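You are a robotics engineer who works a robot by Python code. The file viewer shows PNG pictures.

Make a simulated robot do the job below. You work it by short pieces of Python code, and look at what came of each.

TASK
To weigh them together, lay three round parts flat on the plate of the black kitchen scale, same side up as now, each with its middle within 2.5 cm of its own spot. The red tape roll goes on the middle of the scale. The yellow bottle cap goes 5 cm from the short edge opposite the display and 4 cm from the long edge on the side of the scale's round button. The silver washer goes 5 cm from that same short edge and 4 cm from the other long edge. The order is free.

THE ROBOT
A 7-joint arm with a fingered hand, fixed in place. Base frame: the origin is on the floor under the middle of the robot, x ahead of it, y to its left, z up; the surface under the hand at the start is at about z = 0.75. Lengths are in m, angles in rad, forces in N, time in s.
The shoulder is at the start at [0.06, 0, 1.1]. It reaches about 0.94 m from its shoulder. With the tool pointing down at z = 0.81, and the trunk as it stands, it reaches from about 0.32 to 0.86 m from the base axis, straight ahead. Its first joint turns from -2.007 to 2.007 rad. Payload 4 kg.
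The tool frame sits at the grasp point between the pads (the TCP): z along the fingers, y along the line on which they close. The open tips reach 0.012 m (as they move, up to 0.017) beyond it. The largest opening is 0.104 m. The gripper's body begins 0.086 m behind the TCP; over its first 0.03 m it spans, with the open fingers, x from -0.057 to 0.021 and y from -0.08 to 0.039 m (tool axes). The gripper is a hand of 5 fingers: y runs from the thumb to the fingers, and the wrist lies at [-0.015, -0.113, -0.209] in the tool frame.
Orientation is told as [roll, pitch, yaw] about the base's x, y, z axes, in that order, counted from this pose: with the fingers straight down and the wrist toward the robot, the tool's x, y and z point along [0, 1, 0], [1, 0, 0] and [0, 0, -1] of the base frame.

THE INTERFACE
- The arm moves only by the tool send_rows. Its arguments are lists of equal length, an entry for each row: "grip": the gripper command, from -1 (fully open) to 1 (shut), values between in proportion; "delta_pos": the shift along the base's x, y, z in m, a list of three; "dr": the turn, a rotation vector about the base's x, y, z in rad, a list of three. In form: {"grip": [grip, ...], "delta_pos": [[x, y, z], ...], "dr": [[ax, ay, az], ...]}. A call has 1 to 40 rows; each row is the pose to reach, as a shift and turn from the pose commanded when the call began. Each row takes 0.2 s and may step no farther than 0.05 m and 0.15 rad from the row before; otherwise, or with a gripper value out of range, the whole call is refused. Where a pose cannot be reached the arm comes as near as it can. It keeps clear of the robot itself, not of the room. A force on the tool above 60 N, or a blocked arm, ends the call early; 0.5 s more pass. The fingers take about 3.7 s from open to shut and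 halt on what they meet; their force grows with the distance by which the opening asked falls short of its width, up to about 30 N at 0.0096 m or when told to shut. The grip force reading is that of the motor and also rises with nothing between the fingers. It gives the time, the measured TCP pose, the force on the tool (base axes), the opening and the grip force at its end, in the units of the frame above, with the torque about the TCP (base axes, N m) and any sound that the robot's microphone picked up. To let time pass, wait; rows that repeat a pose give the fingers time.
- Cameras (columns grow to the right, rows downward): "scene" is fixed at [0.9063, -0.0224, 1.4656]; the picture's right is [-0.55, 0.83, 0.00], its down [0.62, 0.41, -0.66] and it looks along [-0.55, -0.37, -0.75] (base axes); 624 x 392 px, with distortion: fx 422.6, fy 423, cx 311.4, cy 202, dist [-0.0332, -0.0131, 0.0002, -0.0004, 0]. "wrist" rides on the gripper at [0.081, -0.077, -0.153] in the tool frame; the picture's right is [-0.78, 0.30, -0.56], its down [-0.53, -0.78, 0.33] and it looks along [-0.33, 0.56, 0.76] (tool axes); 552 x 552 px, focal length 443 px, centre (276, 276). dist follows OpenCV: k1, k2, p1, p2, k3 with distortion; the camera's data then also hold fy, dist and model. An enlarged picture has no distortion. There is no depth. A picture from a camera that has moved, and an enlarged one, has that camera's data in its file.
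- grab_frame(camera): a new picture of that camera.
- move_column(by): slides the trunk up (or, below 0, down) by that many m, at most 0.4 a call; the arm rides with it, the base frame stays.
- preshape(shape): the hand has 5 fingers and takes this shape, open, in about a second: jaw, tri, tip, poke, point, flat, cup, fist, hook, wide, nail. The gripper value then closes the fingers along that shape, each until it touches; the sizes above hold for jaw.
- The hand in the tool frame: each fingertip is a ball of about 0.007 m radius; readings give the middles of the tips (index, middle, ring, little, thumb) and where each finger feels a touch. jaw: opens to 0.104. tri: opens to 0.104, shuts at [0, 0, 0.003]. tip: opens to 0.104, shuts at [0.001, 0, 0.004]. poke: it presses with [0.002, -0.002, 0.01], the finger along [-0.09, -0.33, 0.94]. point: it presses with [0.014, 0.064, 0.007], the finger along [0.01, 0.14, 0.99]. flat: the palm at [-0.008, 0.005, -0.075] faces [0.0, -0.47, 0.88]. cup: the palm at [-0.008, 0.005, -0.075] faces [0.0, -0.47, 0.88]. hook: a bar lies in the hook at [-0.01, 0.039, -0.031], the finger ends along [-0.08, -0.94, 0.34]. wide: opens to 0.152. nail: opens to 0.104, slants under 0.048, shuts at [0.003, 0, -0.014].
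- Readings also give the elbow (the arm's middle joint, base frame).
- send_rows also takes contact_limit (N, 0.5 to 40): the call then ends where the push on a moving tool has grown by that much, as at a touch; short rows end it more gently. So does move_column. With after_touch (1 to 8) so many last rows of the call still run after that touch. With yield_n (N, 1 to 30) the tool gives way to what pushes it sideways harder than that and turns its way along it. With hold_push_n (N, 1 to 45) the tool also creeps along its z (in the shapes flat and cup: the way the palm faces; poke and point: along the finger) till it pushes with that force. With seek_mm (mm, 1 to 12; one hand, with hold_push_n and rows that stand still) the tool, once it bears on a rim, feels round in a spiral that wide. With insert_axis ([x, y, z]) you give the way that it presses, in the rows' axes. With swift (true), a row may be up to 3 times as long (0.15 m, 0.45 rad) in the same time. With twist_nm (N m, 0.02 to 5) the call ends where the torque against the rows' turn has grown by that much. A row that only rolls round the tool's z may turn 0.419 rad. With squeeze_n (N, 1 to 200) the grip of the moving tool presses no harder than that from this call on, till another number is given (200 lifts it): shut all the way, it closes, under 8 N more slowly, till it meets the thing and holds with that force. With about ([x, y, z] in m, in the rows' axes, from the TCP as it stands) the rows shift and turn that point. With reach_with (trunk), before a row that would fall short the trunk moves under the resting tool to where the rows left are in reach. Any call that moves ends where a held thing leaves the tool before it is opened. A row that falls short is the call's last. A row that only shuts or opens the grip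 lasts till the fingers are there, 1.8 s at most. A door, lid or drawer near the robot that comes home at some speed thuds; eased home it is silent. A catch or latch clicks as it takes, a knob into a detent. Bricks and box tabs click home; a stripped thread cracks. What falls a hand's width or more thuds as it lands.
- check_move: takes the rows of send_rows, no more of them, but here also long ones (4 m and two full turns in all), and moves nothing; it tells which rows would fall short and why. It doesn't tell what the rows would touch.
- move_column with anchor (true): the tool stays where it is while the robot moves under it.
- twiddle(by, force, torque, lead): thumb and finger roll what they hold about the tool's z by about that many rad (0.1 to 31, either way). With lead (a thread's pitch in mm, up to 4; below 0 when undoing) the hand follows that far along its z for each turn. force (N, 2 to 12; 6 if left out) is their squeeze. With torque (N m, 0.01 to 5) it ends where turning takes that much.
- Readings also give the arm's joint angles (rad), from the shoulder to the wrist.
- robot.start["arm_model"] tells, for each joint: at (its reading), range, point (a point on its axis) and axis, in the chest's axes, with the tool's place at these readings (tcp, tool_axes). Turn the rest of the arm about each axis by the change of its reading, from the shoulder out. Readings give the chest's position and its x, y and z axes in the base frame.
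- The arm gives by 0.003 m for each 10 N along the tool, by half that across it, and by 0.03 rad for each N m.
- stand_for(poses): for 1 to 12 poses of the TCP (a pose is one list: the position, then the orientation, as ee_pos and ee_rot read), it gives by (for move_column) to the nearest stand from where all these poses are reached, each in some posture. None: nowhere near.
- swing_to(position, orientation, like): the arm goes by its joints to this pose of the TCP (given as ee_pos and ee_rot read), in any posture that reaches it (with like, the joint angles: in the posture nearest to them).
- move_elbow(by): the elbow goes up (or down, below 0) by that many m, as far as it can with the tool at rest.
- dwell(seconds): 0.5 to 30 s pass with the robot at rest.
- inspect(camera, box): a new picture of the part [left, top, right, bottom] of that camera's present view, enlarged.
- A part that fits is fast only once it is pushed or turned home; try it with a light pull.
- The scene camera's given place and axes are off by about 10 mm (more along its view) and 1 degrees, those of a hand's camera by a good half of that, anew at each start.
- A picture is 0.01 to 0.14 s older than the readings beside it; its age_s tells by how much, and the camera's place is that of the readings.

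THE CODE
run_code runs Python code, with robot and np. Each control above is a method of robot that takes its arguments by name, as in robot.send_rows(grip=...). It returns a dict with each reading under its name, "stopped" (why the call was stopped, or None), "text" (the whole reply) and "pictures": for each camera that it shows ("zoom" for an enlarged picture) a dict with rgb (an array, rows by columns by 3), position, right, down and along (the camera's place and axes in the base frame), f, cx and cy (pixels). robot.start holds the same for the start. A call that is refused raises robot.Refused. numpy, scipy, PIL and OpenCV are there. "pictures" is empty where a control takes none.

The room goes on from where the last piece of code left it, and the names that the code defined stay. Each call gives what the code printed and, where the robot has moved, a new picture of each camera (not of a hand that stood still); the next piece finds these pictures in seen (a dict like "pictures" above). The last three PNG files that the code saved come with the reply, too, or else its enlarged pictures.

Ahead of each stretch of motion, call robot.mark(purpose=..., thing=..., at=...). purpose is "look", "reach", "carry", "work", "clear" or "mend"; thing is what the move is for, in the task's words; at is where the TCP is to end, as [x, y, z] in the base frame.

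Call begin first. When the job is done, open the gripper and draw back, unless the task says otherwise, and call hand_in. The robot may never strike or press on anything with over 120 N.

Request:
begin()

```text
The code runs in /workdir/runs/start0.
clock: 0.0
ee_pos: [0.1028, -0.3912, 0.9823]
ee_rot: [0.0, 0.001, 0.001]
force: [0.6, 0.2, 0.6]
wrist_torque: [0.0, 0.0, 0.0]
gripper_width: 0.1035
gripper_force: 0.0
shape: jaw
fingertips: [[0.0061, 0.0581, 0.003], [-0.011, 0.0594, 0.0042], [-0.0278, 0.0587, -0.0003], [-0.0428, 0.0566, -0.0188], [0.0006, -0.0589, 0.0027]]
joint angles: [1.26, 0.496, -0.602, 1.848, -2.194, -1.281, 0.829]
elbow: [0.1118, -0.1579, 1.4115]
trunk travel left (down, up): [-0.68, 0.31]
chest position: [-0.0005, -0.0009, 1.0996]
chest axes: [[1.0, 0.0, -0.0001], [0.0, 1.0, 0.0007], [0.0001, -0.0007, 1.0]]
at 0 s; pictures: scene, wrist
```

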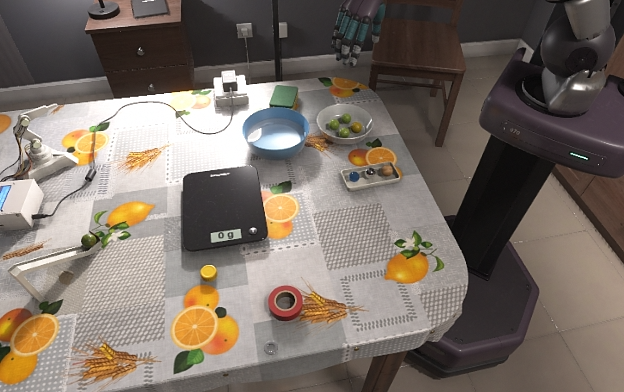

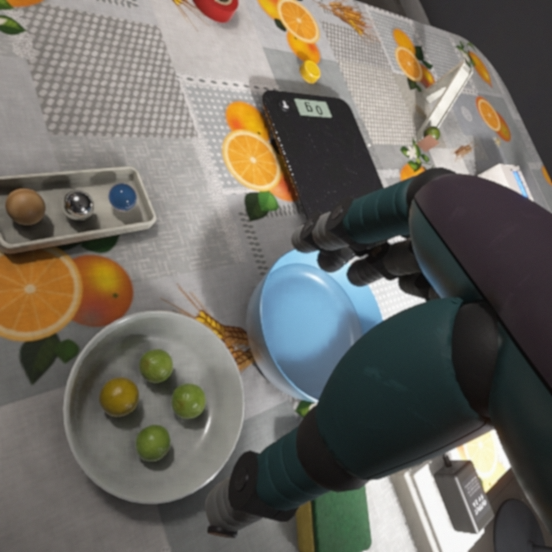

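```python
s=robot.start
print(s.keys())
for k,v in s['pictures'].items():
    print(k,{a:(b if a!='rgb' else b.shape) for a,b in v.items()})
print(s['arm_model'])
from PIL import Image
z1=robot.inspect(camera='scene',box=[165,150,285,265])['pictures']['zoom']
z2=robot.inspect(camera='scene',box=[240,270,330,365])['pictures']['zoom']
z3=robot.inspect(camera='scene',box=[180,245,240,300])['pictures']['zoom']
for z in (z1,z2,z3): print({a:(b if a!='rgb' else b.shape) for a,b in z.items()})
```

```text
dict_keys(['stopped', 'text', 'clock', 'ee_pos', 'ee_rot', 'force', 'wrist_torque', 'gripper_width', 'gripper_force', 'shape', 'fingertips', 'joint angles', 'elbow', 'trunk travel left (down, up)', 'chest position', 'chest axes', 'pictures', 'arm_model'])
scene {'position': array([ 0.9063, -0.0224,  1.4656]), 'right': array([-0.5529,  0.8332,  0.    ]), 'down': array([ 0.623 ,  0.4134, -0.664 ]), 'along': array([-0.5533, -0.3671, -0.7477]), 'f': 422.6, 'cx': 311.4, 'cy': 202.0, 'fy': 423.0, 'dist': array([-0.0332, -0.0131,  0.0002, -0.0004,  0.    ]), 'model': 'radial', 'age_s': 0.092, 'rgb': (392, 624, 3)}
wrist {'position': array([ 0.0262, -0.3111,  1.1337]), 'right': array([ 0.2964, -0.7757,  0.557 ]), 'down': array([-0.7766, -0.5353, -0.3322]), 'along': array([ 0.556 , -0.3341, -0.7612]), 'f': 443.2, 'cx': 276.0, 'cy': 276.0, 'age_s': 0.079, 'rgb': (552, 552, 3)}
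{'at': [1.261, 0.4948, -0.60179, 1.84761, -2.19336, -1.28194, 0.82973], 'range': [[-1.95477, 1.95477], [-0.31416, 2.70526], [-2.56563, 2.56563], [0.03491, 2.6529], [-2.86234, 2.86234], [-2.00713, 2.00713], [-3.00197, 3.00197]], 'point': [[0.0599, 0.0007, -0.0999], [0.0599, 0.0008, 0.0001], [0.0751, -0.0466, 0.0926], [0.1106, -0.1573, 0.3082], [0.0719, -0.2365, 0.2392], [-0.0103, -0.4049, 0.0924], [0.0319, -0.4049, 0.0365]], 'axis': [[0.0001, -0.0007, -1.0], [0.9524, 0.3049, -0.0002], [0.1448, -0.4517, 0.8804], [0.937, -0.2233, -0.2686], [-0.3454, -0.7075, -0.6166], [-0.5889, 0.675, -0.4446], [0.6021, -0.0007, -0.7984]], 'slides': [False, False, False, False, False, False, False], 'tcp': [0.1033, -0.3901, -0.1168], 'tool_axes': [[0.0003, 1.0, -0.0006], [1.0, -0.0003, 0.0003], [0.0003, -0.0006, -1.0]]}
{'position': array([ 0.9063, -0.0224,  1.4656]), 'right': array([-0.5529,  0.8332,  0.    ]), 'down': array([ 0.623 ,  0.4134, -0.664 ]), 'along': array([-0.5533, -0.3671, -0.7477]), 'f': 1422.3, 'cx': 603.8, 'cy': 175.6, 'age_s': 0.092, 'rgb': (388, 624, 3)}
{'position': array([ 0.9063, -0.0224,  1.4656]), 'right': array([-0.5529,  0.8332,  0.    ]), 'down': array([ 0.623 ,  0.4134, -0.664 ]), 'along': array([-0.5533, -0.3671, -0.7477]), 'f': 1713.2, 'cx': 419.5, 'cy': -275.8, 'age_s': 0.092, 'rgb': (388, 624, 3)}
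{'position': array([ 0.9063, -0.0224,  1.4656]), 'right': array([-0.5529,  0.8332,  0.    ]), 'down': array([ 0.623 ,  0.4134, -0.664 ]), 'along': array([-0.5533, -0.3671, -0.7477]), 'f': 2962.1, 'cx': 1025.2, 'cy': -301.4, 'age_s': 0.092, 'rgb': (388, 624, 3)}
at 0 s; pictures: 002_zoom.png, 003_zoom.png, 004_zoom.png
```

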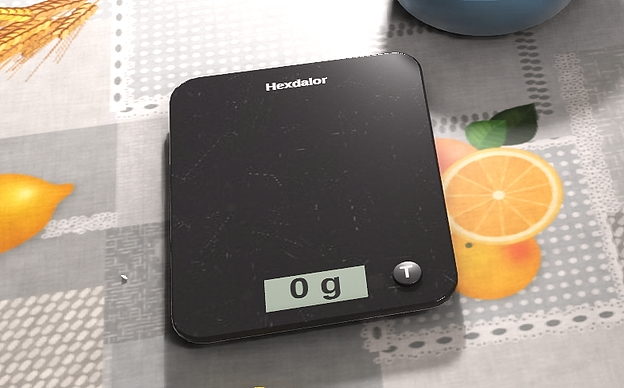

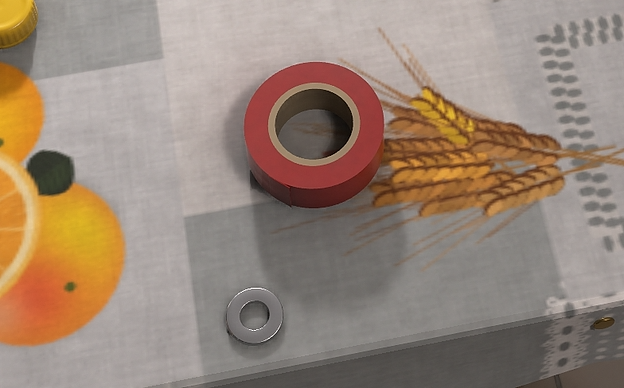

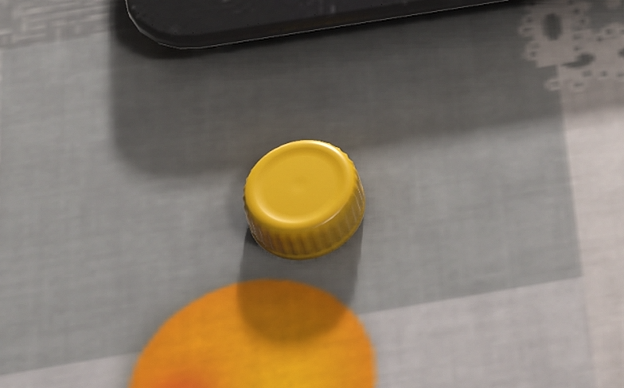

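```python
import cv2
def ray(p,u,v):
    if 'dist' in p and p.get('dist') is not None:
        K=np.array([[p['f'],0,p['cx']],[0,p.get('fy',p['f']),p['cy']],[0,0,1]])
        x,y=cv2.undistortPoints(np.array([[[u,v]]],float),K,np.array(p['dist']))[0,0]
    else:
        x=(u-p['cx'])/p['f'];y=(v-p['cy'])/p['f']
    d=np.array(p['right'])*x+np.array(p['down'])*y+np.array(p['along'])
    return np.array(p['position']),d/np.linalg.norm(d)
def onz(p,u,v,z):
    o,d=ray(p,u,v);return o+d*(z-o[2])/d[2]
def proj(p,P):
    q=np.array(P)-p['position'];x=q@p['right']/(q@p['along']);y=q@p['down']/(q@p['along'])
    if 'dist' in p:
        k=p['dist'];r2=x*x+y*y;f=1+k[0]*r2+k[1]*r2*r2;x*=f;y*=f
    return np.array([p['cx']+p['f']*x,p['cy']+p.get('fy',p['f'])*y])
def tri(*obs):
    A=np.zeros((3,3));b=np.zeros(3);R=[]
    for p,u,v in obs:
        o,d=ray(p,u,v);M=np.eye(3)-np.outer(d,d);A+=M;b+=M@o;R.append((o,M))
    P=np.linalg.solve(A,b)
    return P,[round(float(np.linalg.norm(M@(P-o))),4) for o,M in R]
np.set_printoptions(precision=4,suppress=True)
print('tape',onz(z2,314,124,.775),onz(z2,244,124,.775),onz(z2,384,124,.775))
print('washer',onz(z2,255,315,.753),onz(z2,226,315,.753),onz(z2,284,315,.753))
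print('cap',onz(z3,302,183,.765),onz(z3,246,190,.765),onz(z3,358,180,.765))
for uv in [(168,82),(418,48),(461,296),(171,346),(407,271),(317,288)]: print(uv,onz(z1,*uv,.77))
w0=s['pictures']['wrist'];s0=s['pictures']['scene']
zw1=robot.inspect(camera='wrist',box=[240,50,420,230])['pictures']['zoom']
zw2=robot.inspect(camera='wrist',box=[0,140,170,300])['pictures']['zoom']
zs4=robot.inspect(camera='scene',box=[310,100,410,200])['pictures']['zoom']
```

```text
tape [ 0.6203 -0.2687  0.775 ] [ 0.6375 -0.2948  0.775 ] [ 0.603  -0.2427  0.775 ]
washer [ 0.6981 -0.2446  0.753 ] [ 0.7049 -0.2549  0.753 ] [ 0.6913 -0.2343  0.753 ]
cap [ 0.6474 -0.4339  0.765 ] [ 0.6576 -0.4452  0.765 ] [ 0.6381 -0.4217  0.765 ]
(168, 82) [ 0.4865 -0.6642  0.77  ]
(418, 48) [ 0.3635 -0.541   0.77  ]
(461, 296) [ 0.5212 -0.3821  0.77  ]
(171, 346) [ 0.6453 -0.5026  0.77  ]
(407, 271) [ 0.5244 -0.4216  0.77  ]
(317, 288) [ 0.565  -0.4592  0.77  ]
at 0 s; pictures: 005_zoom.png, 006_zoom.png, 007_zoom.png
```

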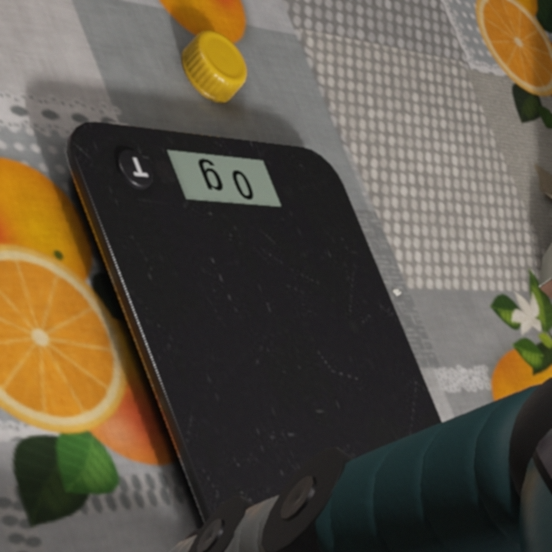

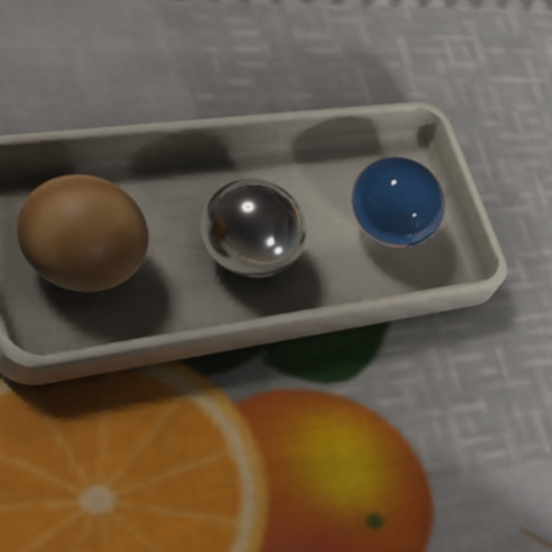

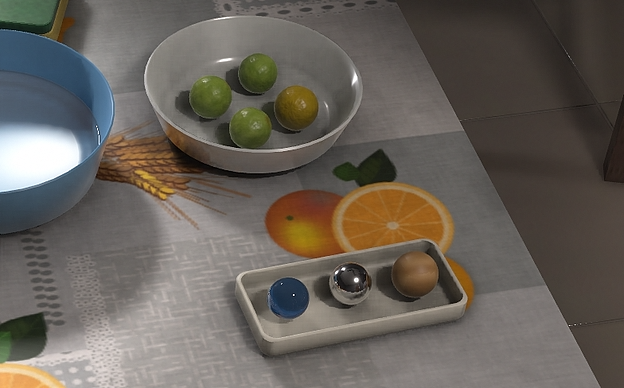

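```python
pairs={'orange1':((z1,498.5,195),(zw1,40,337)),'dot1':((z1,469,245),(zw1,59,255)),'crumb':((z1,124.5,278),(zw1,397,292)),
'orange2':((zs4,392,225.5),(zw2,97,499)),'dot2':((zs4,290,218),(zw2,374,521)),
'blue':((zs4,288,298),(zw2,398,201)),'steel':((zs4,350,284),(zw2,253.5,228)),'wood':((zs4,415,274),(zw2,83,233)),
'T':((z1,407,270),(zw1,139,168)),'d1':((z1,264,280),(zw1,281,207)),'d2':((z1,365,265.5),(zw1,186,200)),'d3':((z1,368,297),(zw1,167,150)),'d4':((z1,266,312),(zw1,264,160)),
'cap':((z3,302,183),(zw1,220,60))}
for k,v in pairs.items(): print(k,*tri(*v))
zw3=robot.inspect(camera='wrist',box=[180,0,330,110])['pictures']['zoom']
zs5=robot.inspect(camera='scene',box=[150,260,330,375])['pictures']['zoom']
zs6=robot.inspect(camera='scene',box=[200,60,340,190])['pictures']['zoom']
```

```text
orange1 [ 0.4342 -0.406   0.7551] [0.0122, 0.0122]
dot1 [ 0.4788 -0.3967  0.7557] [0.0118, 0.0118]
crumb [ 0.6216 -0.5584  0.7576] [0.0112, 0.0112]
orange2 [ 0.1601 -0.2953  0.7554] [0.0135, 0.0135]
dot2 [ 0.1916 -0.3532  0.7542] [0.0131, 0.0131]
blue [ 0.2707 -0.3111  0.7716] [0.0129, 0.0129]
steel [ 0.2382 -0.2863  0.7714] [0.013, 0.013]
wood [ 0.2097 -0.2572  0.7738] [0.0129, 0.0129]
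T [ 0.5289 -0.4047  0.7778] [0.0114, 0.0114]
d1 [ 0.5822 -0.4736  0.7749] [0.0113, 0.0113]
d2 [ 0.5388 -0.4304  0.7742] [0.0112, 0.0112]
d3 [ 0.5563 -0.4129  0.7748] [0.0114, 0.0114]
d4 [ 0.5995 -0.456   0.7758] [0.011, 0.011]
cap [ 0.6491 -0.4185  0.7686] [0.0116, 0.0116]
at 0 s; pictures: 008_zoom.png, 009_zoom.png, 010_zoom.png
```

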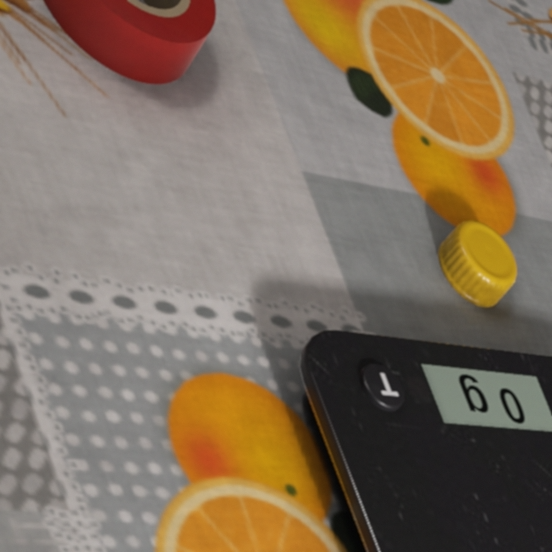

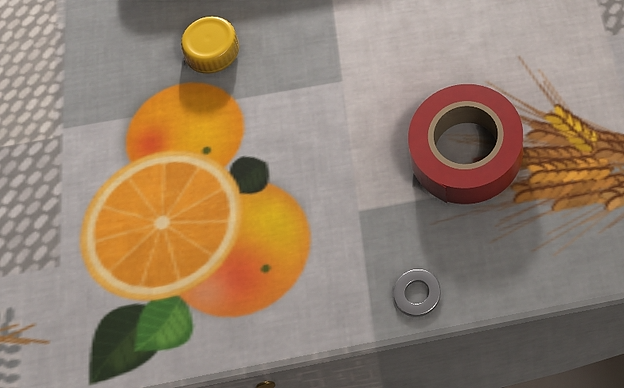

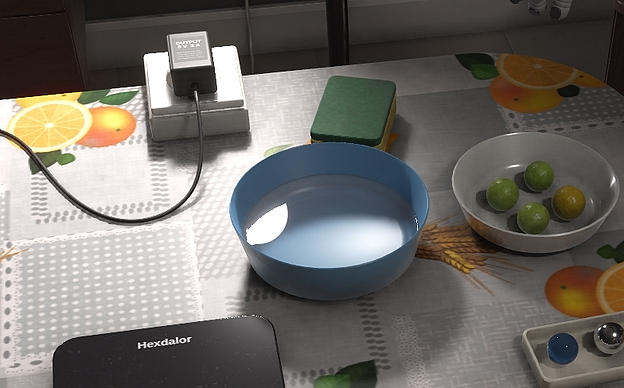

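```python
from scipy.spatial.transform import Rotation as Ro
R0=np.array([[0,1,0],[1,0,0],[0,0,-1.]]).T
def Rtool(rpy): return Ro.from_euler('xyz',rpy).as_matrix()@R0
last=s
views=[]   # (wrist picture, ee_pos, ee_rot)
def keep(r,name):
    if 'wrist' in r['pictures']:
        views.append(dict(name=name,pic=r['pictures']['wrist'],scene=r['pictures'].get('scene'),pos=np.array(r['ee_pos']),rot=np.array(r['ee_rot']),tips=np.array(r['fingertips'])))
keep(s,'start')
def path_rows(p0,rot0,pts,rot1,g0,g1,vmax=0.04,wmax=0.1,nmin=4):
    # bezier through control points pts (last = goal), eased
    C=np.array([p0]+[list(p) for p in pts],float)
    from math import comb
    n=len(C)-1;t=np.linspace(0,1,400)
    B=sum(comb(n,i)*((1-t)**(n-i)*t**i)[:,None]*C[i] for i in range(n+1))
    L=np.r_[0,np.cumsum(np.linalg.norm(np.diff(B,axis=0),axis=1))]
    rv=(Ro.from_euler('xyz',rot1)*Ro.from_euler('xyz',rot0).inv()).as_rotvec()
    N=int(max(nmin,np.ceil(1.5*L[-1]/vmax),np.ceil(1.5*np.linalg.norm(rv)/wmax)))
    u=np.arange(1,N+1)/N;e=3*u**2-2*u**3
    P=np.stack([np.interp(e*L[-1],L,B[:,k]) for k in range(3)],1)
    return dict(grip=[float(g0+(g1-g0)*x) for x in e],delta_pos=(P-C[0]).tolist(),dr=[(rv*x).tolist() for x in e])
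def show(r):
    print(r['text'])
print(robot.stand_for(poses=[[0.62,-0.258,0.772,0,0,-0.45],[0.505,-0.51,0.792,0,0,-0.78],[0.65,-0.42,0.765,0,0,-0.6],[0.429,-0.523,0.785,0,0,-0.78],[0.70,-0.235,0.745,0,0,-0.4],[0.493,-0.586,0.765,0,0,-0.78]]))
rows=path_rows(s['ee_pos'],s['ee_rot'],[[0.50,-0.28,0.98],[0.615,-0.258,0.86]],[0,0,-0.45],-1,-1)
print(len(rows['grip']));print(robot.check_move(**rows))
for uv in [(229,205),(429,195),(325,268),(335,143)]: print(onz(zs6,*uv,0.81))
```

```text
{'stopped': None, 'text': 'by: -0.1', 'by': -0.1, 'pictures': {}}
21
{'stopped': None, 'text': 'every row is in reach\nfingertips at the last pose, as now bent (base frame): [[0.67, -0.277, 0.857], [0.664, -0.293, 0.856], [0.656, -0.309, 0.86], [0.648, -0.321, 0.879], [0.562, -0.232, 0.858]]', 'every row is in reach': '', 'fingertips at the last pose, as now bent (base frame)': [[0.67, -0.277, 0.857], [0.664, -0.293, 0.856], [0.656, -0.309, 0.86], [0.648, -0.321, 0.879], [0.562, -0.232, 0.858]], 'pictures': {}}
[ 0.3139 -0.6206  0.81  ]
[ 0.2115 -0.4901  0.81  ]
[ 0.3327 -0.5073  0.81  ]
[ 0.1966 -0.5987  0.81  ]
at 0 s; pictures: scene, wrist
```

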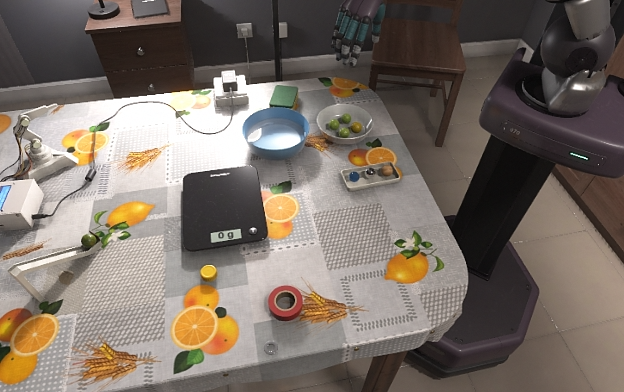

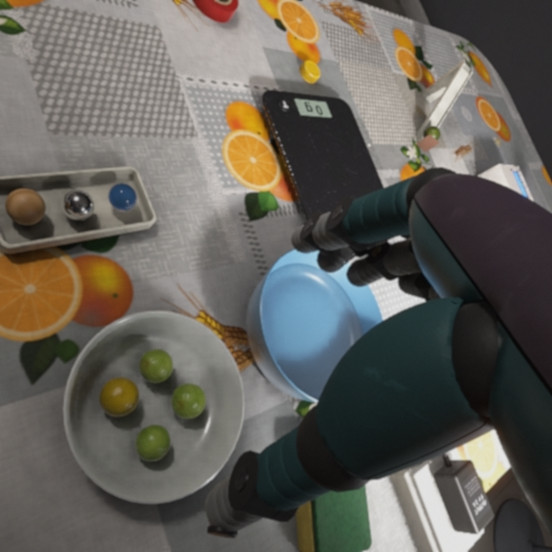

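```python
P=[[0.62,-0.258,0.772,0,0,-0.45],[0.505,-0.51,0.792,0,0,-0.78],[0.65,-0.42,0.765,0,0,-0.6],[0.429,-0.523,0.785,0,0,-0.78],[0.70,-0.235,0.745,0,0,-0.4],[0.493,-0.586,0.765,0,0,-0.78],[0.70,-0.235,0.735,0,0,-0.33],[0.493,-0.586,0.755,0,0,-0.87]]
for p in P: print(p,robot.stand_for(poses=[p])['by'])
for uv in [(375,92),(400,135),(440,215),(465,270),(430,330),(300,360),(130,388)]: print(uv,onz(s0,*uv,0.75))
for uv in [(480,112),(517,50),(600,150)]: print(uv,onz(s0,*uv,0.92))
p0=np.array(s['ee_pos'])
print(robot.check_move(grip=[-1]*6,delta_pos=[(np.array(p[:3])-p0).tolist() for p in P[:6]],dr=[[0,0,p[5]] for p in P[:6]])['text'])
```

```text
[0.62, -0.258, 0.772, 0, 0, -0.45] 0.0
[0.505, -0.51, 0.792, 0, 0, -0.78] -0.1
[0.65, -0.42, 0.765, 0, 0, -0.6] -0.1
[0.429, -0.523, 0.785, 0, 0, -0.78] 0.0
[0.7, -0.235, 0.745, 0, 0, -0.4] -0.1
[0.493, -0.586, 0.765, 0, 0, -0.78] -0.1
[0.7, -0.235, 0.735, 0, 0, -0.33] -0.1
[0.493, -0.586, 0.755, 0, 0, -0.87] -0.1
(375, 92) [-0.0895 -0.4573  0.75  ]
(400, 135) [ 0.05   -0.3094  0.75  ]
(440, 215) [ 0.2514 -0.1155  0.75  ]
(465, 270) [ 0.3583 -0.0187  0.75  ]
(430, 330) [ 0.5147 -0.0268  0.75  ]
(300, 360) [ 0.6877 -0.1907  0.75  ]
(130, 388) [ 0.8825 -0.3963  0.75  ]
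(480, 112) [ 0.0866 -0.1312  0.92  ]
(517, 50) [-0.2312 -0.1371  0.92  ]
(600, 150) [0.0708 0.1107 0.92  ]
every row is in reach
fingertips at the last pose, as now bent (base frame): [[0.539, -0.622, 0.762], [0.528, -0.635, 0.761], [0.516, -0.647, 0.765], [0.504, -0.656, 0.784], [0.452, -0.544, 0.763]]
at 0 s; pictures: scene, wrist
```

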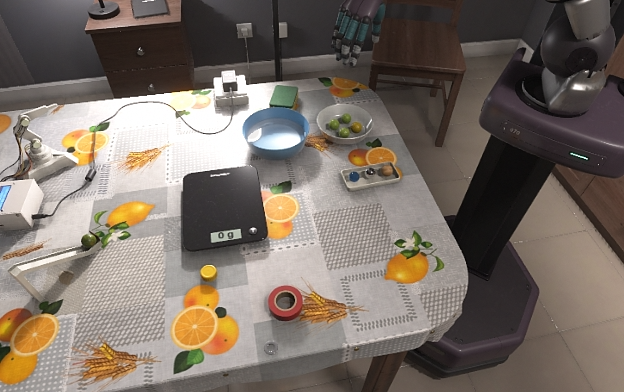

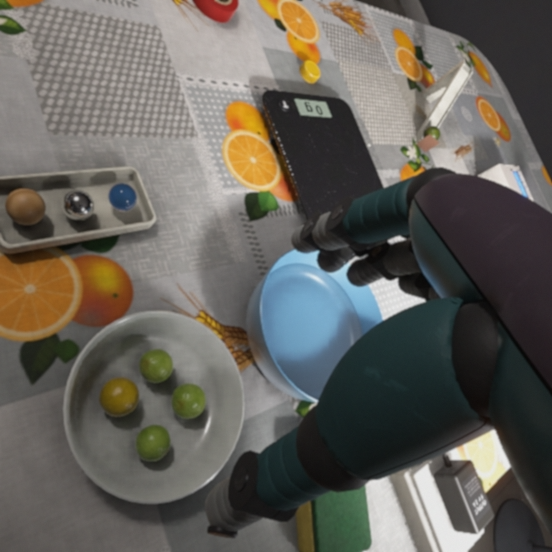

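```python
robot.mark(purpose='reach',thing='red tape roll',at=[0.62,-0.258,0.772])
r=robot.preshape(shape='tri');show(r)
cmd_p=np.array(s['ee_pos']);cmd_r=np.array(s['ee_rot']);cmd_g=-1
def go(pts,rot=None,g=None,name='',vmax=0.04,wmax=0.1,nmin=4,**kw):
    global cmd_p,cmd_r,cmd_g,last
    rot=cmd_r if rot is None else np.array(rot,float); g=cmd_g if g is None else g
    rows=path_rows(list(cmd_p),cmd_r,pts,rot,cmd_g,g,vmax,wmax,nmin)
    r=robot.send_rows(**rows,**kw)
    if r['stopped']: cmd_p=np.array(r['ee_pos']);cmd_r=np.array(r['ee_rot'])
    else: cmd_p=np.array(pts[-1],float);cmd_r=rot
    cmd_g=g;last=r;keep(r,name);show(r);return r
r=go([[0.612,-0.258,0.95]],[0,0,-0.45],name='high',vmax=0.048)
```

```text
clock: 0.9
ee_pos: [0.1027, -0.3912, 0.9823]
ee_rot: [0.0, 0.001, 0.001]
force: [0.2, 0.4, -0.2]
wrist_torque: [0.0, -0.03, 0.03]
gripper_width: 0.1022
gripper_force: 0.1
shape: tri
fingertips: [[0.0083, 0.0587, 0.0024], [-0.0087, 0.0589, 0.0038], [-0.0254, -0.0073, -0.0506], [-0.036, -0.0099, -0.055], [0.0006, -0.0589, 0.0027]]
joint angles: [1.262, 0.494, -0.602, 1.848, -2.194, -1.281, 0.829]
elbow: [0.1118, -0.1579, 1.4115]
trunk travel left (down, up): [-0.68, 0.31]
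chest position: [-0.0006, -0.0009, 1.0996]
chest axes: [[1.0, 0.0, 0.0], [0.0, 1.0, 0.0007], [0.0, -0.0007, 1.0]]
clock: 5.5
ee_pos: [0.6117, -0.2567, 0.9509]
ee_rot: [-0.005, -0.002, -0.452]
force: [-0.6, -0.1, -0.4]
wrist_torque: [-0.03, 0.01, -0.02]
gripper_width: 0.1022
gripper_force: 0.0
shape: tri
fingertips: [[0.0083, 0.0587, 0.0024], [-0.0087, 0.0589, 0.0038], [-0.0246, -0.0076, -0.0547], [-0.0367, -0.0092, -0.0613], [0.0, -0.0602, 0.0012]]
joint angles: [0.065, 0.747, -0.581, 1.557, -2.157, -0.405, 2.386]
elbow: [0.2986, -0.0155, 1.3592]
joints allow a turn about the tool's z of: [0.349, -2.094]
trunk travel left (down, up): [-0.68, 0.31]
chest position: [0.0022, -0.0003, 1.1007]
chest axes: [[1.0, 0.0, -0.0017], [0.0, 1.0, -0.0001], [0.0017, 0.0001, 1.0]]
at 6 s; pictures: scene, wrist
```

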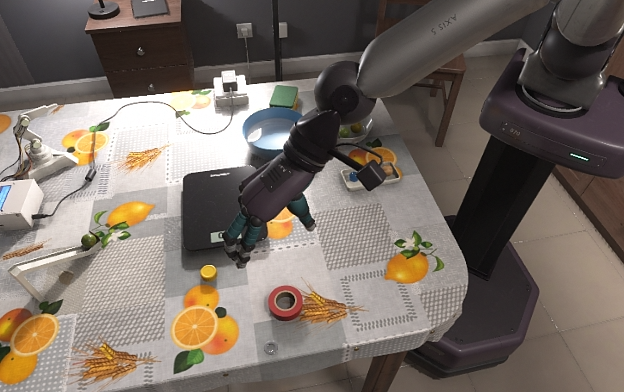

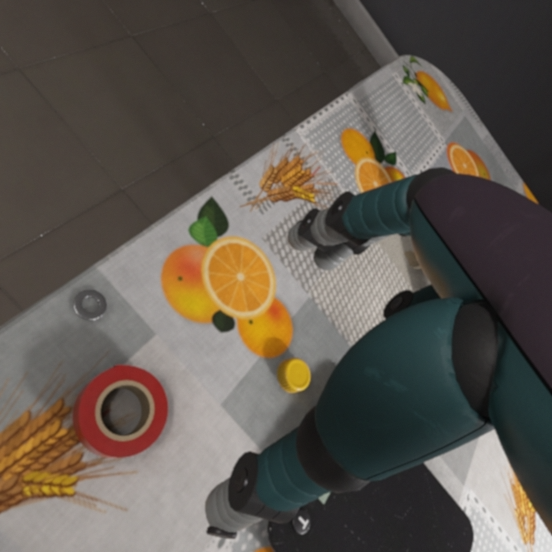

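```python
def zoom(cam,box): return robot.inspect(camera=cam,box=box)['pictures']['zoom']
h1=zoom('wrist',[20,270,220,470]);h2=zoom('wrist',[140,200,340,400]);hs=zoom('scene',[210,190,330,280])
h3=zoom('wrist',[230,40,490,300]);h4=zoom('wrist',[250,300,502,552])
r=robot.move_column(by=-0.1);show(r)
cmd_p=cmd_p+[0,0,-0.1]
g=robot.grab_frame(camera='wrist');print(g['text']);r['pictures']=dict(wrist=g['pictures']['wrist'],scene=robot.grab_frame(camera='scene')['pictures']['scene']);keep(r,'low');last=r
for n,z in (('h1',h1),('h2',h2),('hs',hs)): Image.fromarray(z['rgb']).save(n+'.png')
```

```text
clock: 7.4
ee_pos: [0.6138, -0.257, 0.8508]
ee_rot: [-0.005, -0.002, -0.452]
force: [-0.1, -0.1, -0.4]
wrist_torque: [-0.03, -0.03, -0.01]
gripper_width: 0.1022
gripper_force: 0.1
shape: tri
fingertips: [[0.0083, 0.0587, 0.0024], [-0.0087, 0.0589, 0.0038], [-0.0246, -0.0076, -0.0547], [-0.0367, -0.0092, -0.0613], [0.0, -0.0602, 0.0012]]
joint angles: [0.07, 0.745, -0.572, 1.555, -2.168, -0.401, 2.395]
elbow: [0.2972, -0.0178, 1.2588]
trunk travel left (down, up): [-0.58, 0.41]
chest position: [0.0026, 0.0, 0.9998]
chest axes: [[1.0, 0.0, -0.0017], [0.0, 1.0, 0.0], [0.0017, 0.0, 1.0]]
taken
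at 7 s; pictures: scene, wrist, h1.png, h2.png, hs.png
```

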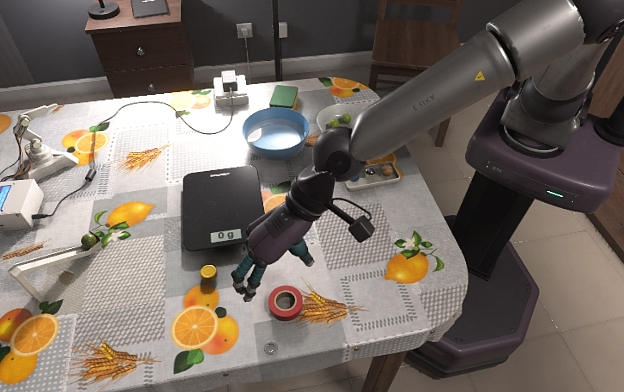

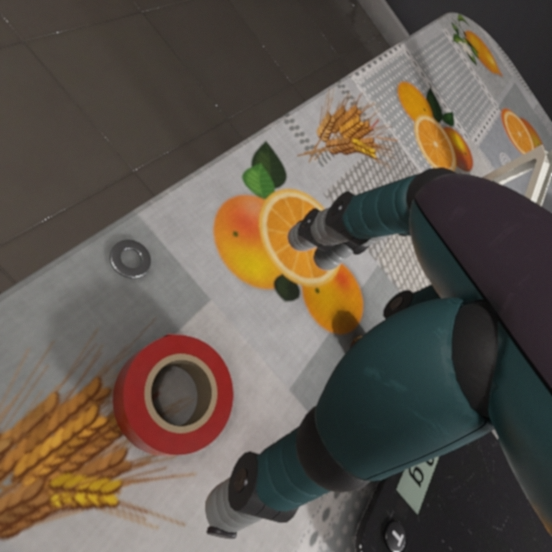

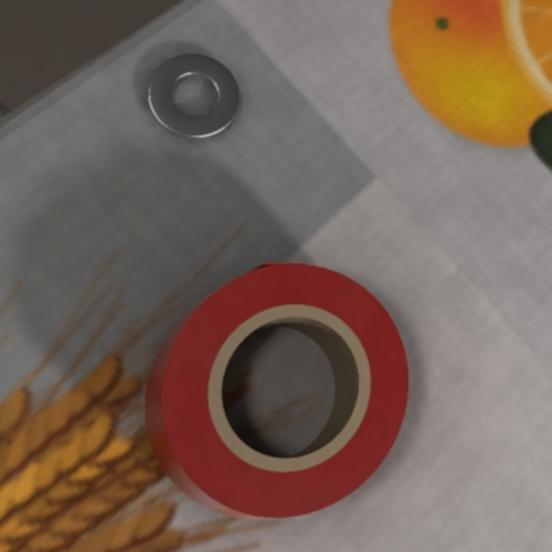

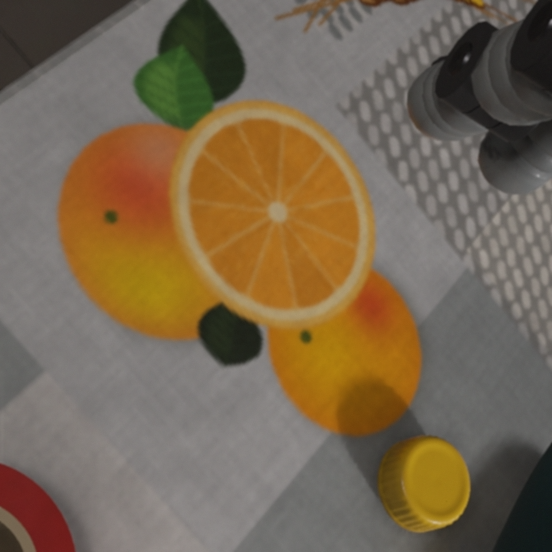

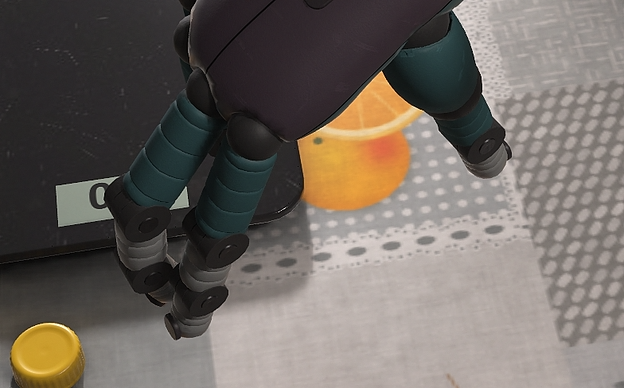

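```python
l1=zoom('wrist',[80,220,320,460]);l2=zoom('wrist',[190,150,390,350]);ls=zoom('scene',[220,230,330,320])
```

```text
at 7 s; pictures: 036_zoom.png, 037_zoom.png, 038_zoom.png
```

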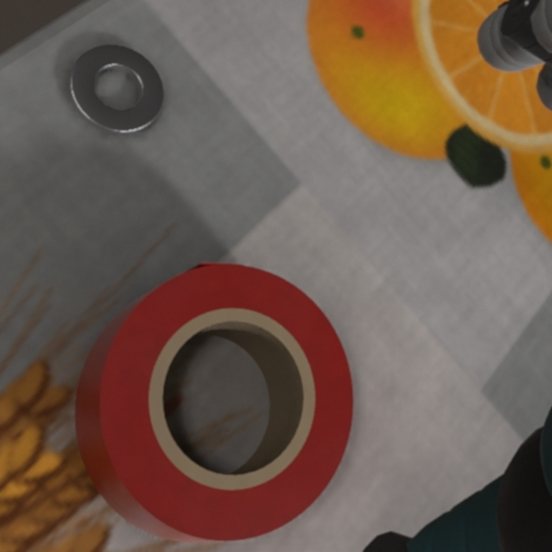

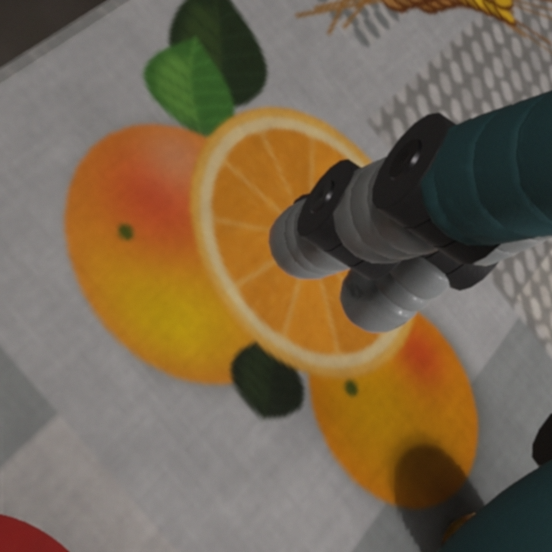

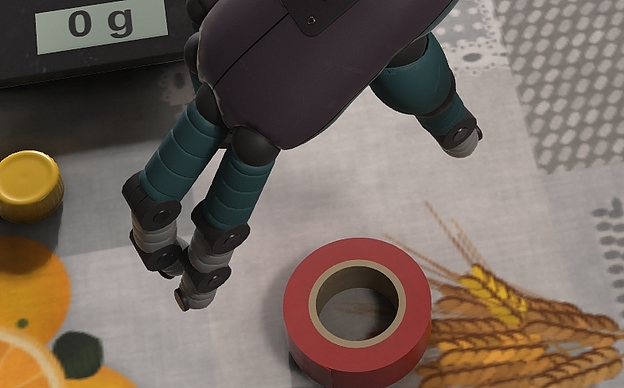

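```python
l3=zoom('wrist',[180,302,430,552])
for n,z in (('l3',l3),('h3',h3),('h4',h4)): Image.fromarray(z['rgb']).save(n+'.png')
```

```text
at 7 s; pictures: l3.png, h3.png, h4.png
```

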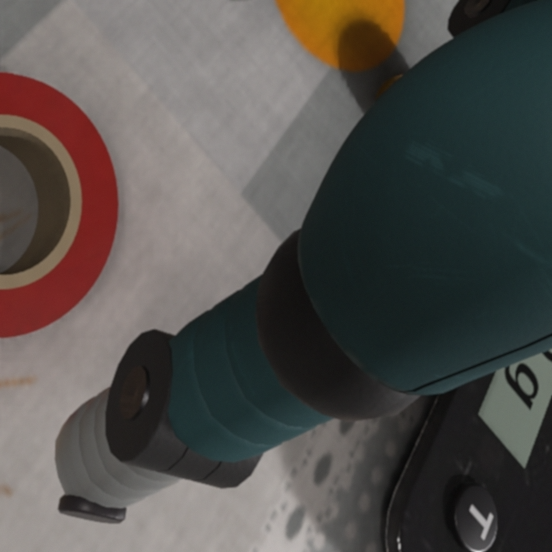

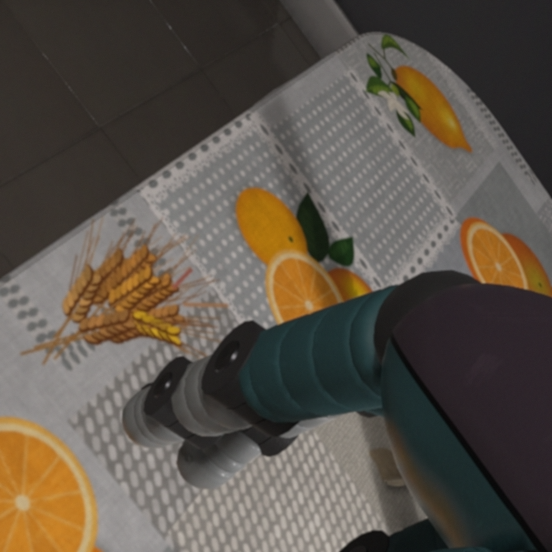

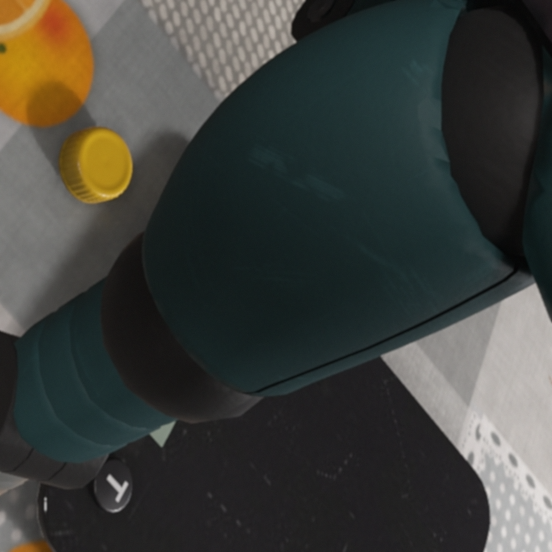

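```python
from scipy.optimize import least_squares
def isscene(p): return abs(p['position'][2]-1.4656)<1e-3
def corr(p,x=None):
    x=X if x is None else x
    d=x[0:6] if isscene(p) else x[6:12]
    A=np.stack([p['right'],p['down'],p['along']],1)
    q=dict(p);q['position']=np.array(p['position'])+A@d[:3]
    B=A@Ro.from_rotvec(d[3:]).as_matrix();q['right'],q['down'],q['along']=B.T
    return q
table={'orange1':[(z1,498.5,195),(zw1,40,337)],'dot1':[(z1,469,245),(zw1,59,255)],
'orange2':[(zs4,392,225.5),(zw2,97,499)],'dot2':[(zs4,290,218),(zw2,374,521)],
'orange3':[(zs5,161.5,222.5),(zw3,437.5,75),(h2,278,211.5)],
'dot3':[(zs5,206.5,150.5),(zw3,425.5,141),(h2,306,337),(l2,351,388)],
'dot4':[(zs5,265.5,268.5),(h2,111,217),(l2,126,232)],
'cor1':[(z2,184.5,216),(h1,375,178),(l1,301,184)],
'cor2':[(z3,582,275),(zw3,304,172),(l1,482,391)]}
free={k:list(pairs[k]) for k in ['crumb','blue','steel','wood','T','d1','d2','d3','d4','cap']}
free['T']+=[(h4,117,487),(l3,481,521)];free['d2']+=[(h4,162,447),(l3,525,467)];free['d3']+=[(l3,478,414)]
free['cap']+=[(h2,434,480)]
free['tape']=[(z2,314,124),(h1,289.5,388),(l1,232,399)]
free['washer']=[(z2,254.5,315),(h1,195.5,94),(l1,118.5,87)]
def tipw(v,i): return v['pos']+Rtool(v['rot'])@v['tips'][i]
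vh,vl=views[1],views[2]
known=[(tipw(vl,0),l2,308,239,2),(tipw(vl,1),l2,378,294,2),(tipw(vl,4),l3,98,463,3),
(tipw(vh,0),hs,192,318,1),(tipw(vh,4),hs,486,158,1),(tipw(vl,0),ls,198,292,1),(tipw(vl,4),ls,459,141,1)]
def solve():
    global X,PTS,ZT
    x0=np.r_[np.zeros(12),0.75,np.concatenate([tri(*v)[0][:2] for v in table.values()]),np.concatenate([tri(*v)[0] for v in free.values()])]
    def unpack(x):
        D={};i=13
        for k in table: D[k]=np.r_[x[i:i+2],x[12]];i+=2
        for k in free: D[k]=x[i:i+3];i+=3
        return D
    def res(x,verbose=False):
        D=unpack(x);out=[x[:3]/[.008,.008,.014],x[3:6]/.015,x[6:9]/.005,x[9:12]/.009,[(x[12]-.75)/.01]]
        for k,obs in {**table,**free}.items():
            E=[(proj(corr(p,x),D[k])-[u,v])/p['f']*430 for p,u,v in obs]
            out+=[e/0.5 for e in E]
            if verbose: print(k,D[k],np.round([np.linalg.norm(e) for e in E],2))
        for P,p,u,v,sg in known:
            e=(proj(corr(p,x),P)-[u,v])/p['f']*430;out.append(e/sg)
            if verbose: print('tip',e)
        return np.concatenate(out)
    o=least_squares(res,x0,x_scale=0.01);X=o.x;PTS=unpack(X);ZT=X[12];res(X,True)
    sd=np.sqrt(np.diag(np.linalg.inv(o.jac.T@o.jac)));print(X[:13]);print(sd[:13]);print('sd last',sd[-6:])
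solve()
```

```text
Traceback (most recent call last):
  File "code10", line 23, in <module>
    vh,vl=views[1],views[2]
                   ~~~~~^^^
IndexError: list index out of range
at 7 s; pictures: none, as the robot has not moved
```

```python
print([v['name'] for v in views]); print(seen.keys())
```

```text
['start', 'low']
dict_keys(['scene', 'wrist'])
at 7 s; pictures: none, as the robot has not moved
```

```python
vl=views[1];vh=dict(pos=np.array([0.6117,-0.2567,0.9509]),rot=np.array([-0.005,-0.002,-0.452]),tips=vl['tips'])
known=[(tipw(vl,0),l2,308,239,2),(tipw(vl,1),l2,378,294,2),(tipw(vl,4),l3,98,463,3),
(tipw(vh,0),hs,192,318,1),(tipw(vh,4),hs,486,158,1),(tipw(vl,0),ls,198,292,1),(tipw(vl,4),ls,459,141,1)]
def solve():
    global X,PTS,ZT
    x0=np.r_[np.zeros(12),0.75,np.concatenate([tri(*v)[0][:2] for v in table.values()]),np.concatenate([tri(*v)[0] for v in free.values()])]
    def unpack(x):
        D={};i=13
        for k in table: D[k]=np.r_[x[i:i+2],x[12]];i+=2
        for k in free: D[k]=x[i:i+3];i+=3
        return D
    def res(x,verbose=False):
        D=unpack(x);out=[x[:3]/[.008,.008,.014],x[3:6]/.015,x[6:9]/.005,x[9:12]/.009,[(x[12]-.75)/.01]]
        for k,obs in {**table,**free}.items():
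            E=[(proj(corr(p,x),D[k])-[u,v])/p['f']*430 for p,u,v in obs]
            out+=[e/0.5 for e in E]
            if verbose: print(k,D[k],np.round([np.linalg.norm(e) for e in E],2))
        for P,p,u,v,sg in known:
            e=(proj(corr(p,x),P)-[u,v])/p['f']*430;out.append(e/sg)
            if verbose: print('tip',e)
        return np.concatenate(out)
    o=least_squares(res,x0,x_scale=0.01);X=o.x;PTS=unpack(X);ZT=X[12];res(X,True)
    sd=np.sqrt(np.diag(np.linalg.inv(o.jac.T@o.jac)));print(X[:13]);print(sd[:13]);print('sd last',sd[-6:])
solve()
```

```text
orange1 [ 0.4232 -0.3961  0.7485] [0.12 0.08]
dot1 [ 0.4674 -0.3875  0.7485] [0.22 0.2 ]
orange2 [ 0.1545 -0.284   0.7485] [0.15 0.04]
dot2 [ 0.1852 -0.342   0.7485] [0.16 0.06]
orange3 [ 0.7316 -0.3608  0.7485] [0.05 0.53 0.16]
dot3 [ 0.6867 -0.3696  0.7485] [0.19 0.3  0.12 0.13]
dot4 [ 0.7206 -0.2982  0.7485] [0.16 0.14 0.1 ]
cor1 [ 0.6685 -0.2772  0.7485] [0.31 0.22 0.16]
cor2 [ 0.611  -0.3351  0.7485] [0.18 0.43 0.17]
crumb [ 0.6074 -0.5487  0.7488] [0.19 0.15]
blue [ 0.2634 -0.3008  0.766 ] [0.06 0.02]
steel [ 0.2318 -0.2759  0.7655] [0.08 0.03]
wood [ 0.2042 -0.2468  0.7675] [0.2  0.06]
T [ 0.5155 -0.3957  0.7704] [0.41 0.37 0.45 0.6 ]
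d1 [ 0.5686 -0.4645  0.7667] [0.2  0.14]
d2 [ 0.5255 -0.4217  0.7673] [0.43 0.25 0.28 0.08]
d3 [ 0.5425 -0.4042  0.7674] [0.55 0.15 0.21]
d4 [ 0.586  -0.4475  0.7675] [0.02 0.02]
cap [ 0.6367 -0.4111  0.7595] [0.52 0.65 0.45]
tape [ 0.6073 -0.2494  0.7659] [0.33 0.32 0.25]
washer [ 0.6878 -0.2239  0.7521] [0.15 0.3  0.19]
tip [-1.1485  0.386 ]
tip [-2.0631  0.5255]
tip [ 3.0404 -2.9998]
tip [ 0.1878 -0.2597]
tip [ 0.4254 -0.8325]
tip [-0.3107  0.1871]
tip [-0.0239 -0.6216]
[ 0.0101 -0.0077  0.0069 -0.0162  0.0158 -0.0056 -0.0034  0.0002  0.0055
 -0.0095  0.0005 -0.0007  0.7485]
[0.0027 0.0032 0.0019 0.004  0.0034 0.0027 0.0007 0.0007 0.0014 0.0014
 0.0017 0.0013 0.0013]
sd last [0.0006 0.0011 0.002  0.0007 0.0009 0.0016]
at 7 s; pictures: none, as the robot has not moved
```

```python
def ortho(p,c,z,half,res=0.0005,ang=0):
    p=corr(p);n=int(2*half/res)
    a=(np.arange(n)+.5)*res-half;U,V=np.meshgrid(a,a)
    ex=np.array([-np.sin(ang),np.cos(ang),0]);ey=np.array([np.cos(ang),np.sin(ang),0])
    P=np.array([c[0],c[1],z])+U[...,None]*ex+V[...,None]*ey
    q=P-p['position'];w=q@p['along'];x=q@p['right']/w;y=q@p['down']/w
    if 'dist' in p:
        k=p['dist'];r2=x*x+y*y;f=1+k[0]*r2+k[1]*r2*r2;x=x*f;y=y*f
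    im=cv2.remap(p['rgb'],(p['cx']+p['f']*x-.5).astype('f4'),(p['cy']+p.get('fy',p['f'])*y-.5).astype('f4'),cv2.INTER_CUBIC)
    return im,(lambda u,v:np.array([c[0],c[1],z])+(u*res-half)*ex+(v*res-half)*ey)
im,fo=ortho(z1,[0.495,-0.505],0.7675,0.15,0.0004,ang=np.pi/4);Image.fromarray(im).save('o.png')
c2=corr(z2);c3=corr(z3)
print('tape d',np.linalg.norm(onz(c2,244,124,.767)-onz(c2,384,124,.767)))
print('washer d',np.linalg.norm(onz(c2,226,315,.752)-onz(c2,283.5,315,.752)))
print('cap d',np.linalg.norm(onz(c3,244,205,.755)-onz(c3,366,198,.755)))
im,_=ortho(l1,PTS['tape'],0.767,0.05,0.0002);Image.fromarray(im).save('o2.png')
im,_=ortho(z3,PTS['cap'],0.7615,0.025,0.0001);Image.fromarray(im).save('o3.png')
```

```text
tape d 0.06258900684617337
washer d 0.024293913617775605
cap d 0.03314325015582811
at 7 s; pictures: o.png, o2.png, o3.png
```

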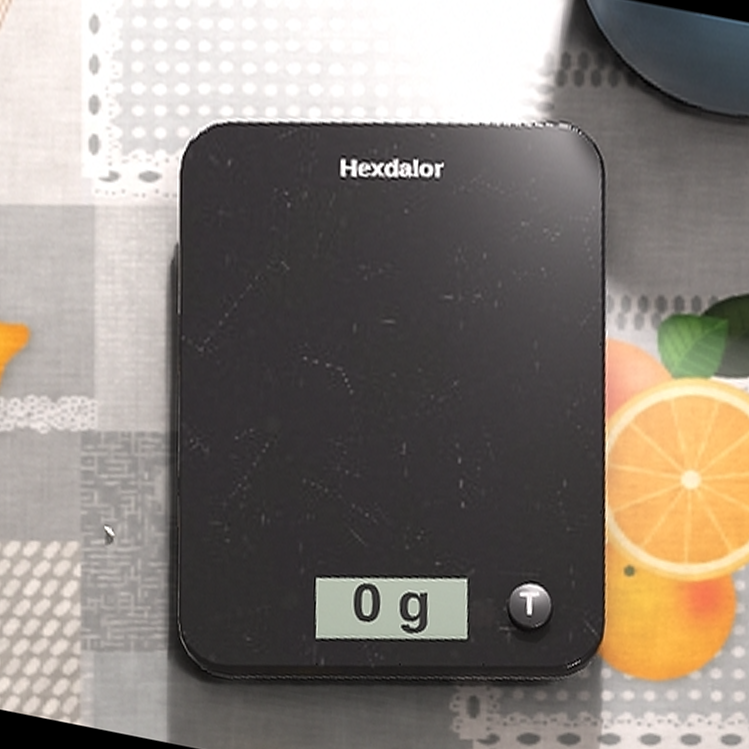

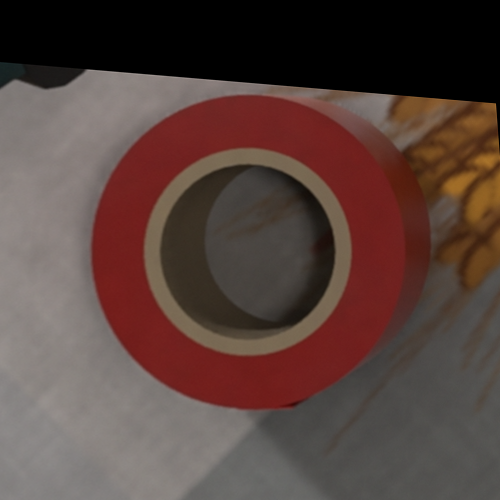

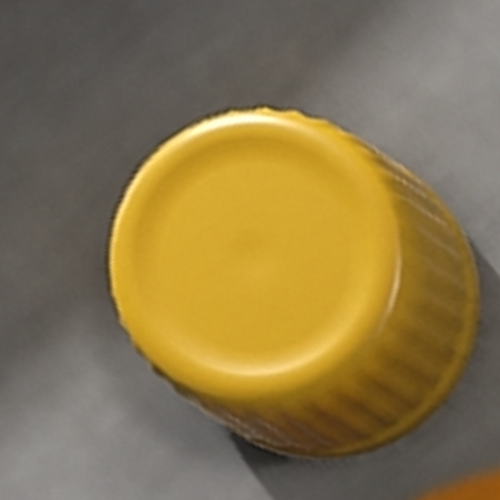

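```python
SP=dict(tape=fo(391.5,396),cap=fo(504,247),washer=fo(279,247));print(SP)
G=lambda w:1-2*w/0.104
robot.mark(purpose='reach',thing='red tape roll',at=[0.607,-0.250,0.769])
r=go([[0.606,-0.2505,0.81],[0.606,-0.2505,0.7685]],g=G(0.082),vmax=0.02)
```

```text
{'tape': array([ 0.4963, -0.4944,  0.7675]), 'cap': array([ 0.4223, -0.5047,  0.7675]), 'washer': array([ 0.4859, -0.5684,  0.7675])}
clock: 9.4
ee_pos: [0.6061, -0.2501, 0.7703]
ee_rot: [-0.005, 0.0, -0.452]
force: [0.9, 0.3, 0.2]
wrist_torque: [-0.01, 0.01, -0.02]
gripper_width: 0.0873
gripper_force: 0.0
shape: tri
fingertips: [[0.0087, 0.048, 0.006], [-0.0092, 0.048, 0.0049], [-0.0246, -0.0076, -0.0547], [-0.0355, -0.0085, -0.0618], [0.0, -0.0476, 0.0029]]
joint angles: [0.239, 0.834, -0.302, 1.604, -1.944, -0.182, 2.089]
elbow: [0.3146, -0.0633, 1.2361]
joints allow a turn about the tool's z of: [0.524, -2.443]
trunk travel left (down, up): [-0.58, 0.41]
chest position: [0.0026, -0.0001, 0.9998]
chest axes: [[1.0, 0.0, -0.0017], [0.0, 1.0, 0.0001], [0.0017, -0.0001, 1.0]]
at 9 s; pictures: scene, wrist
```

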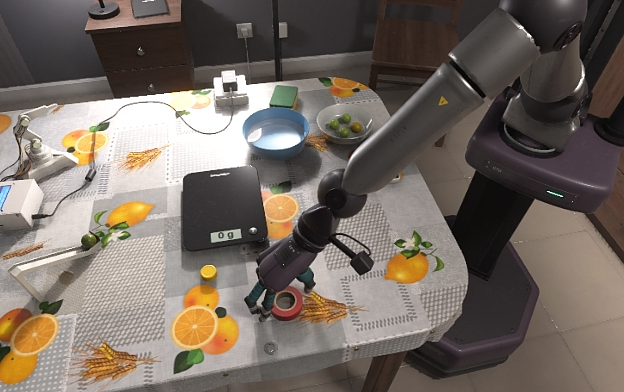

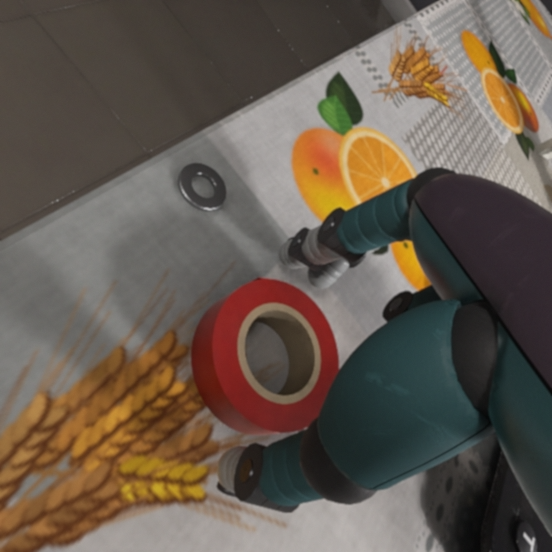

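```python
g1=zoom('wrist',[160,110,400,350]);g2=zoom('wrist',[160,140,252,232]);g3=zoom('wrist',[170,230,450,510])
```

```text
at 9 s; pictures: 042_zoom.png, 043_zoom.png, 044_zoom.png
```

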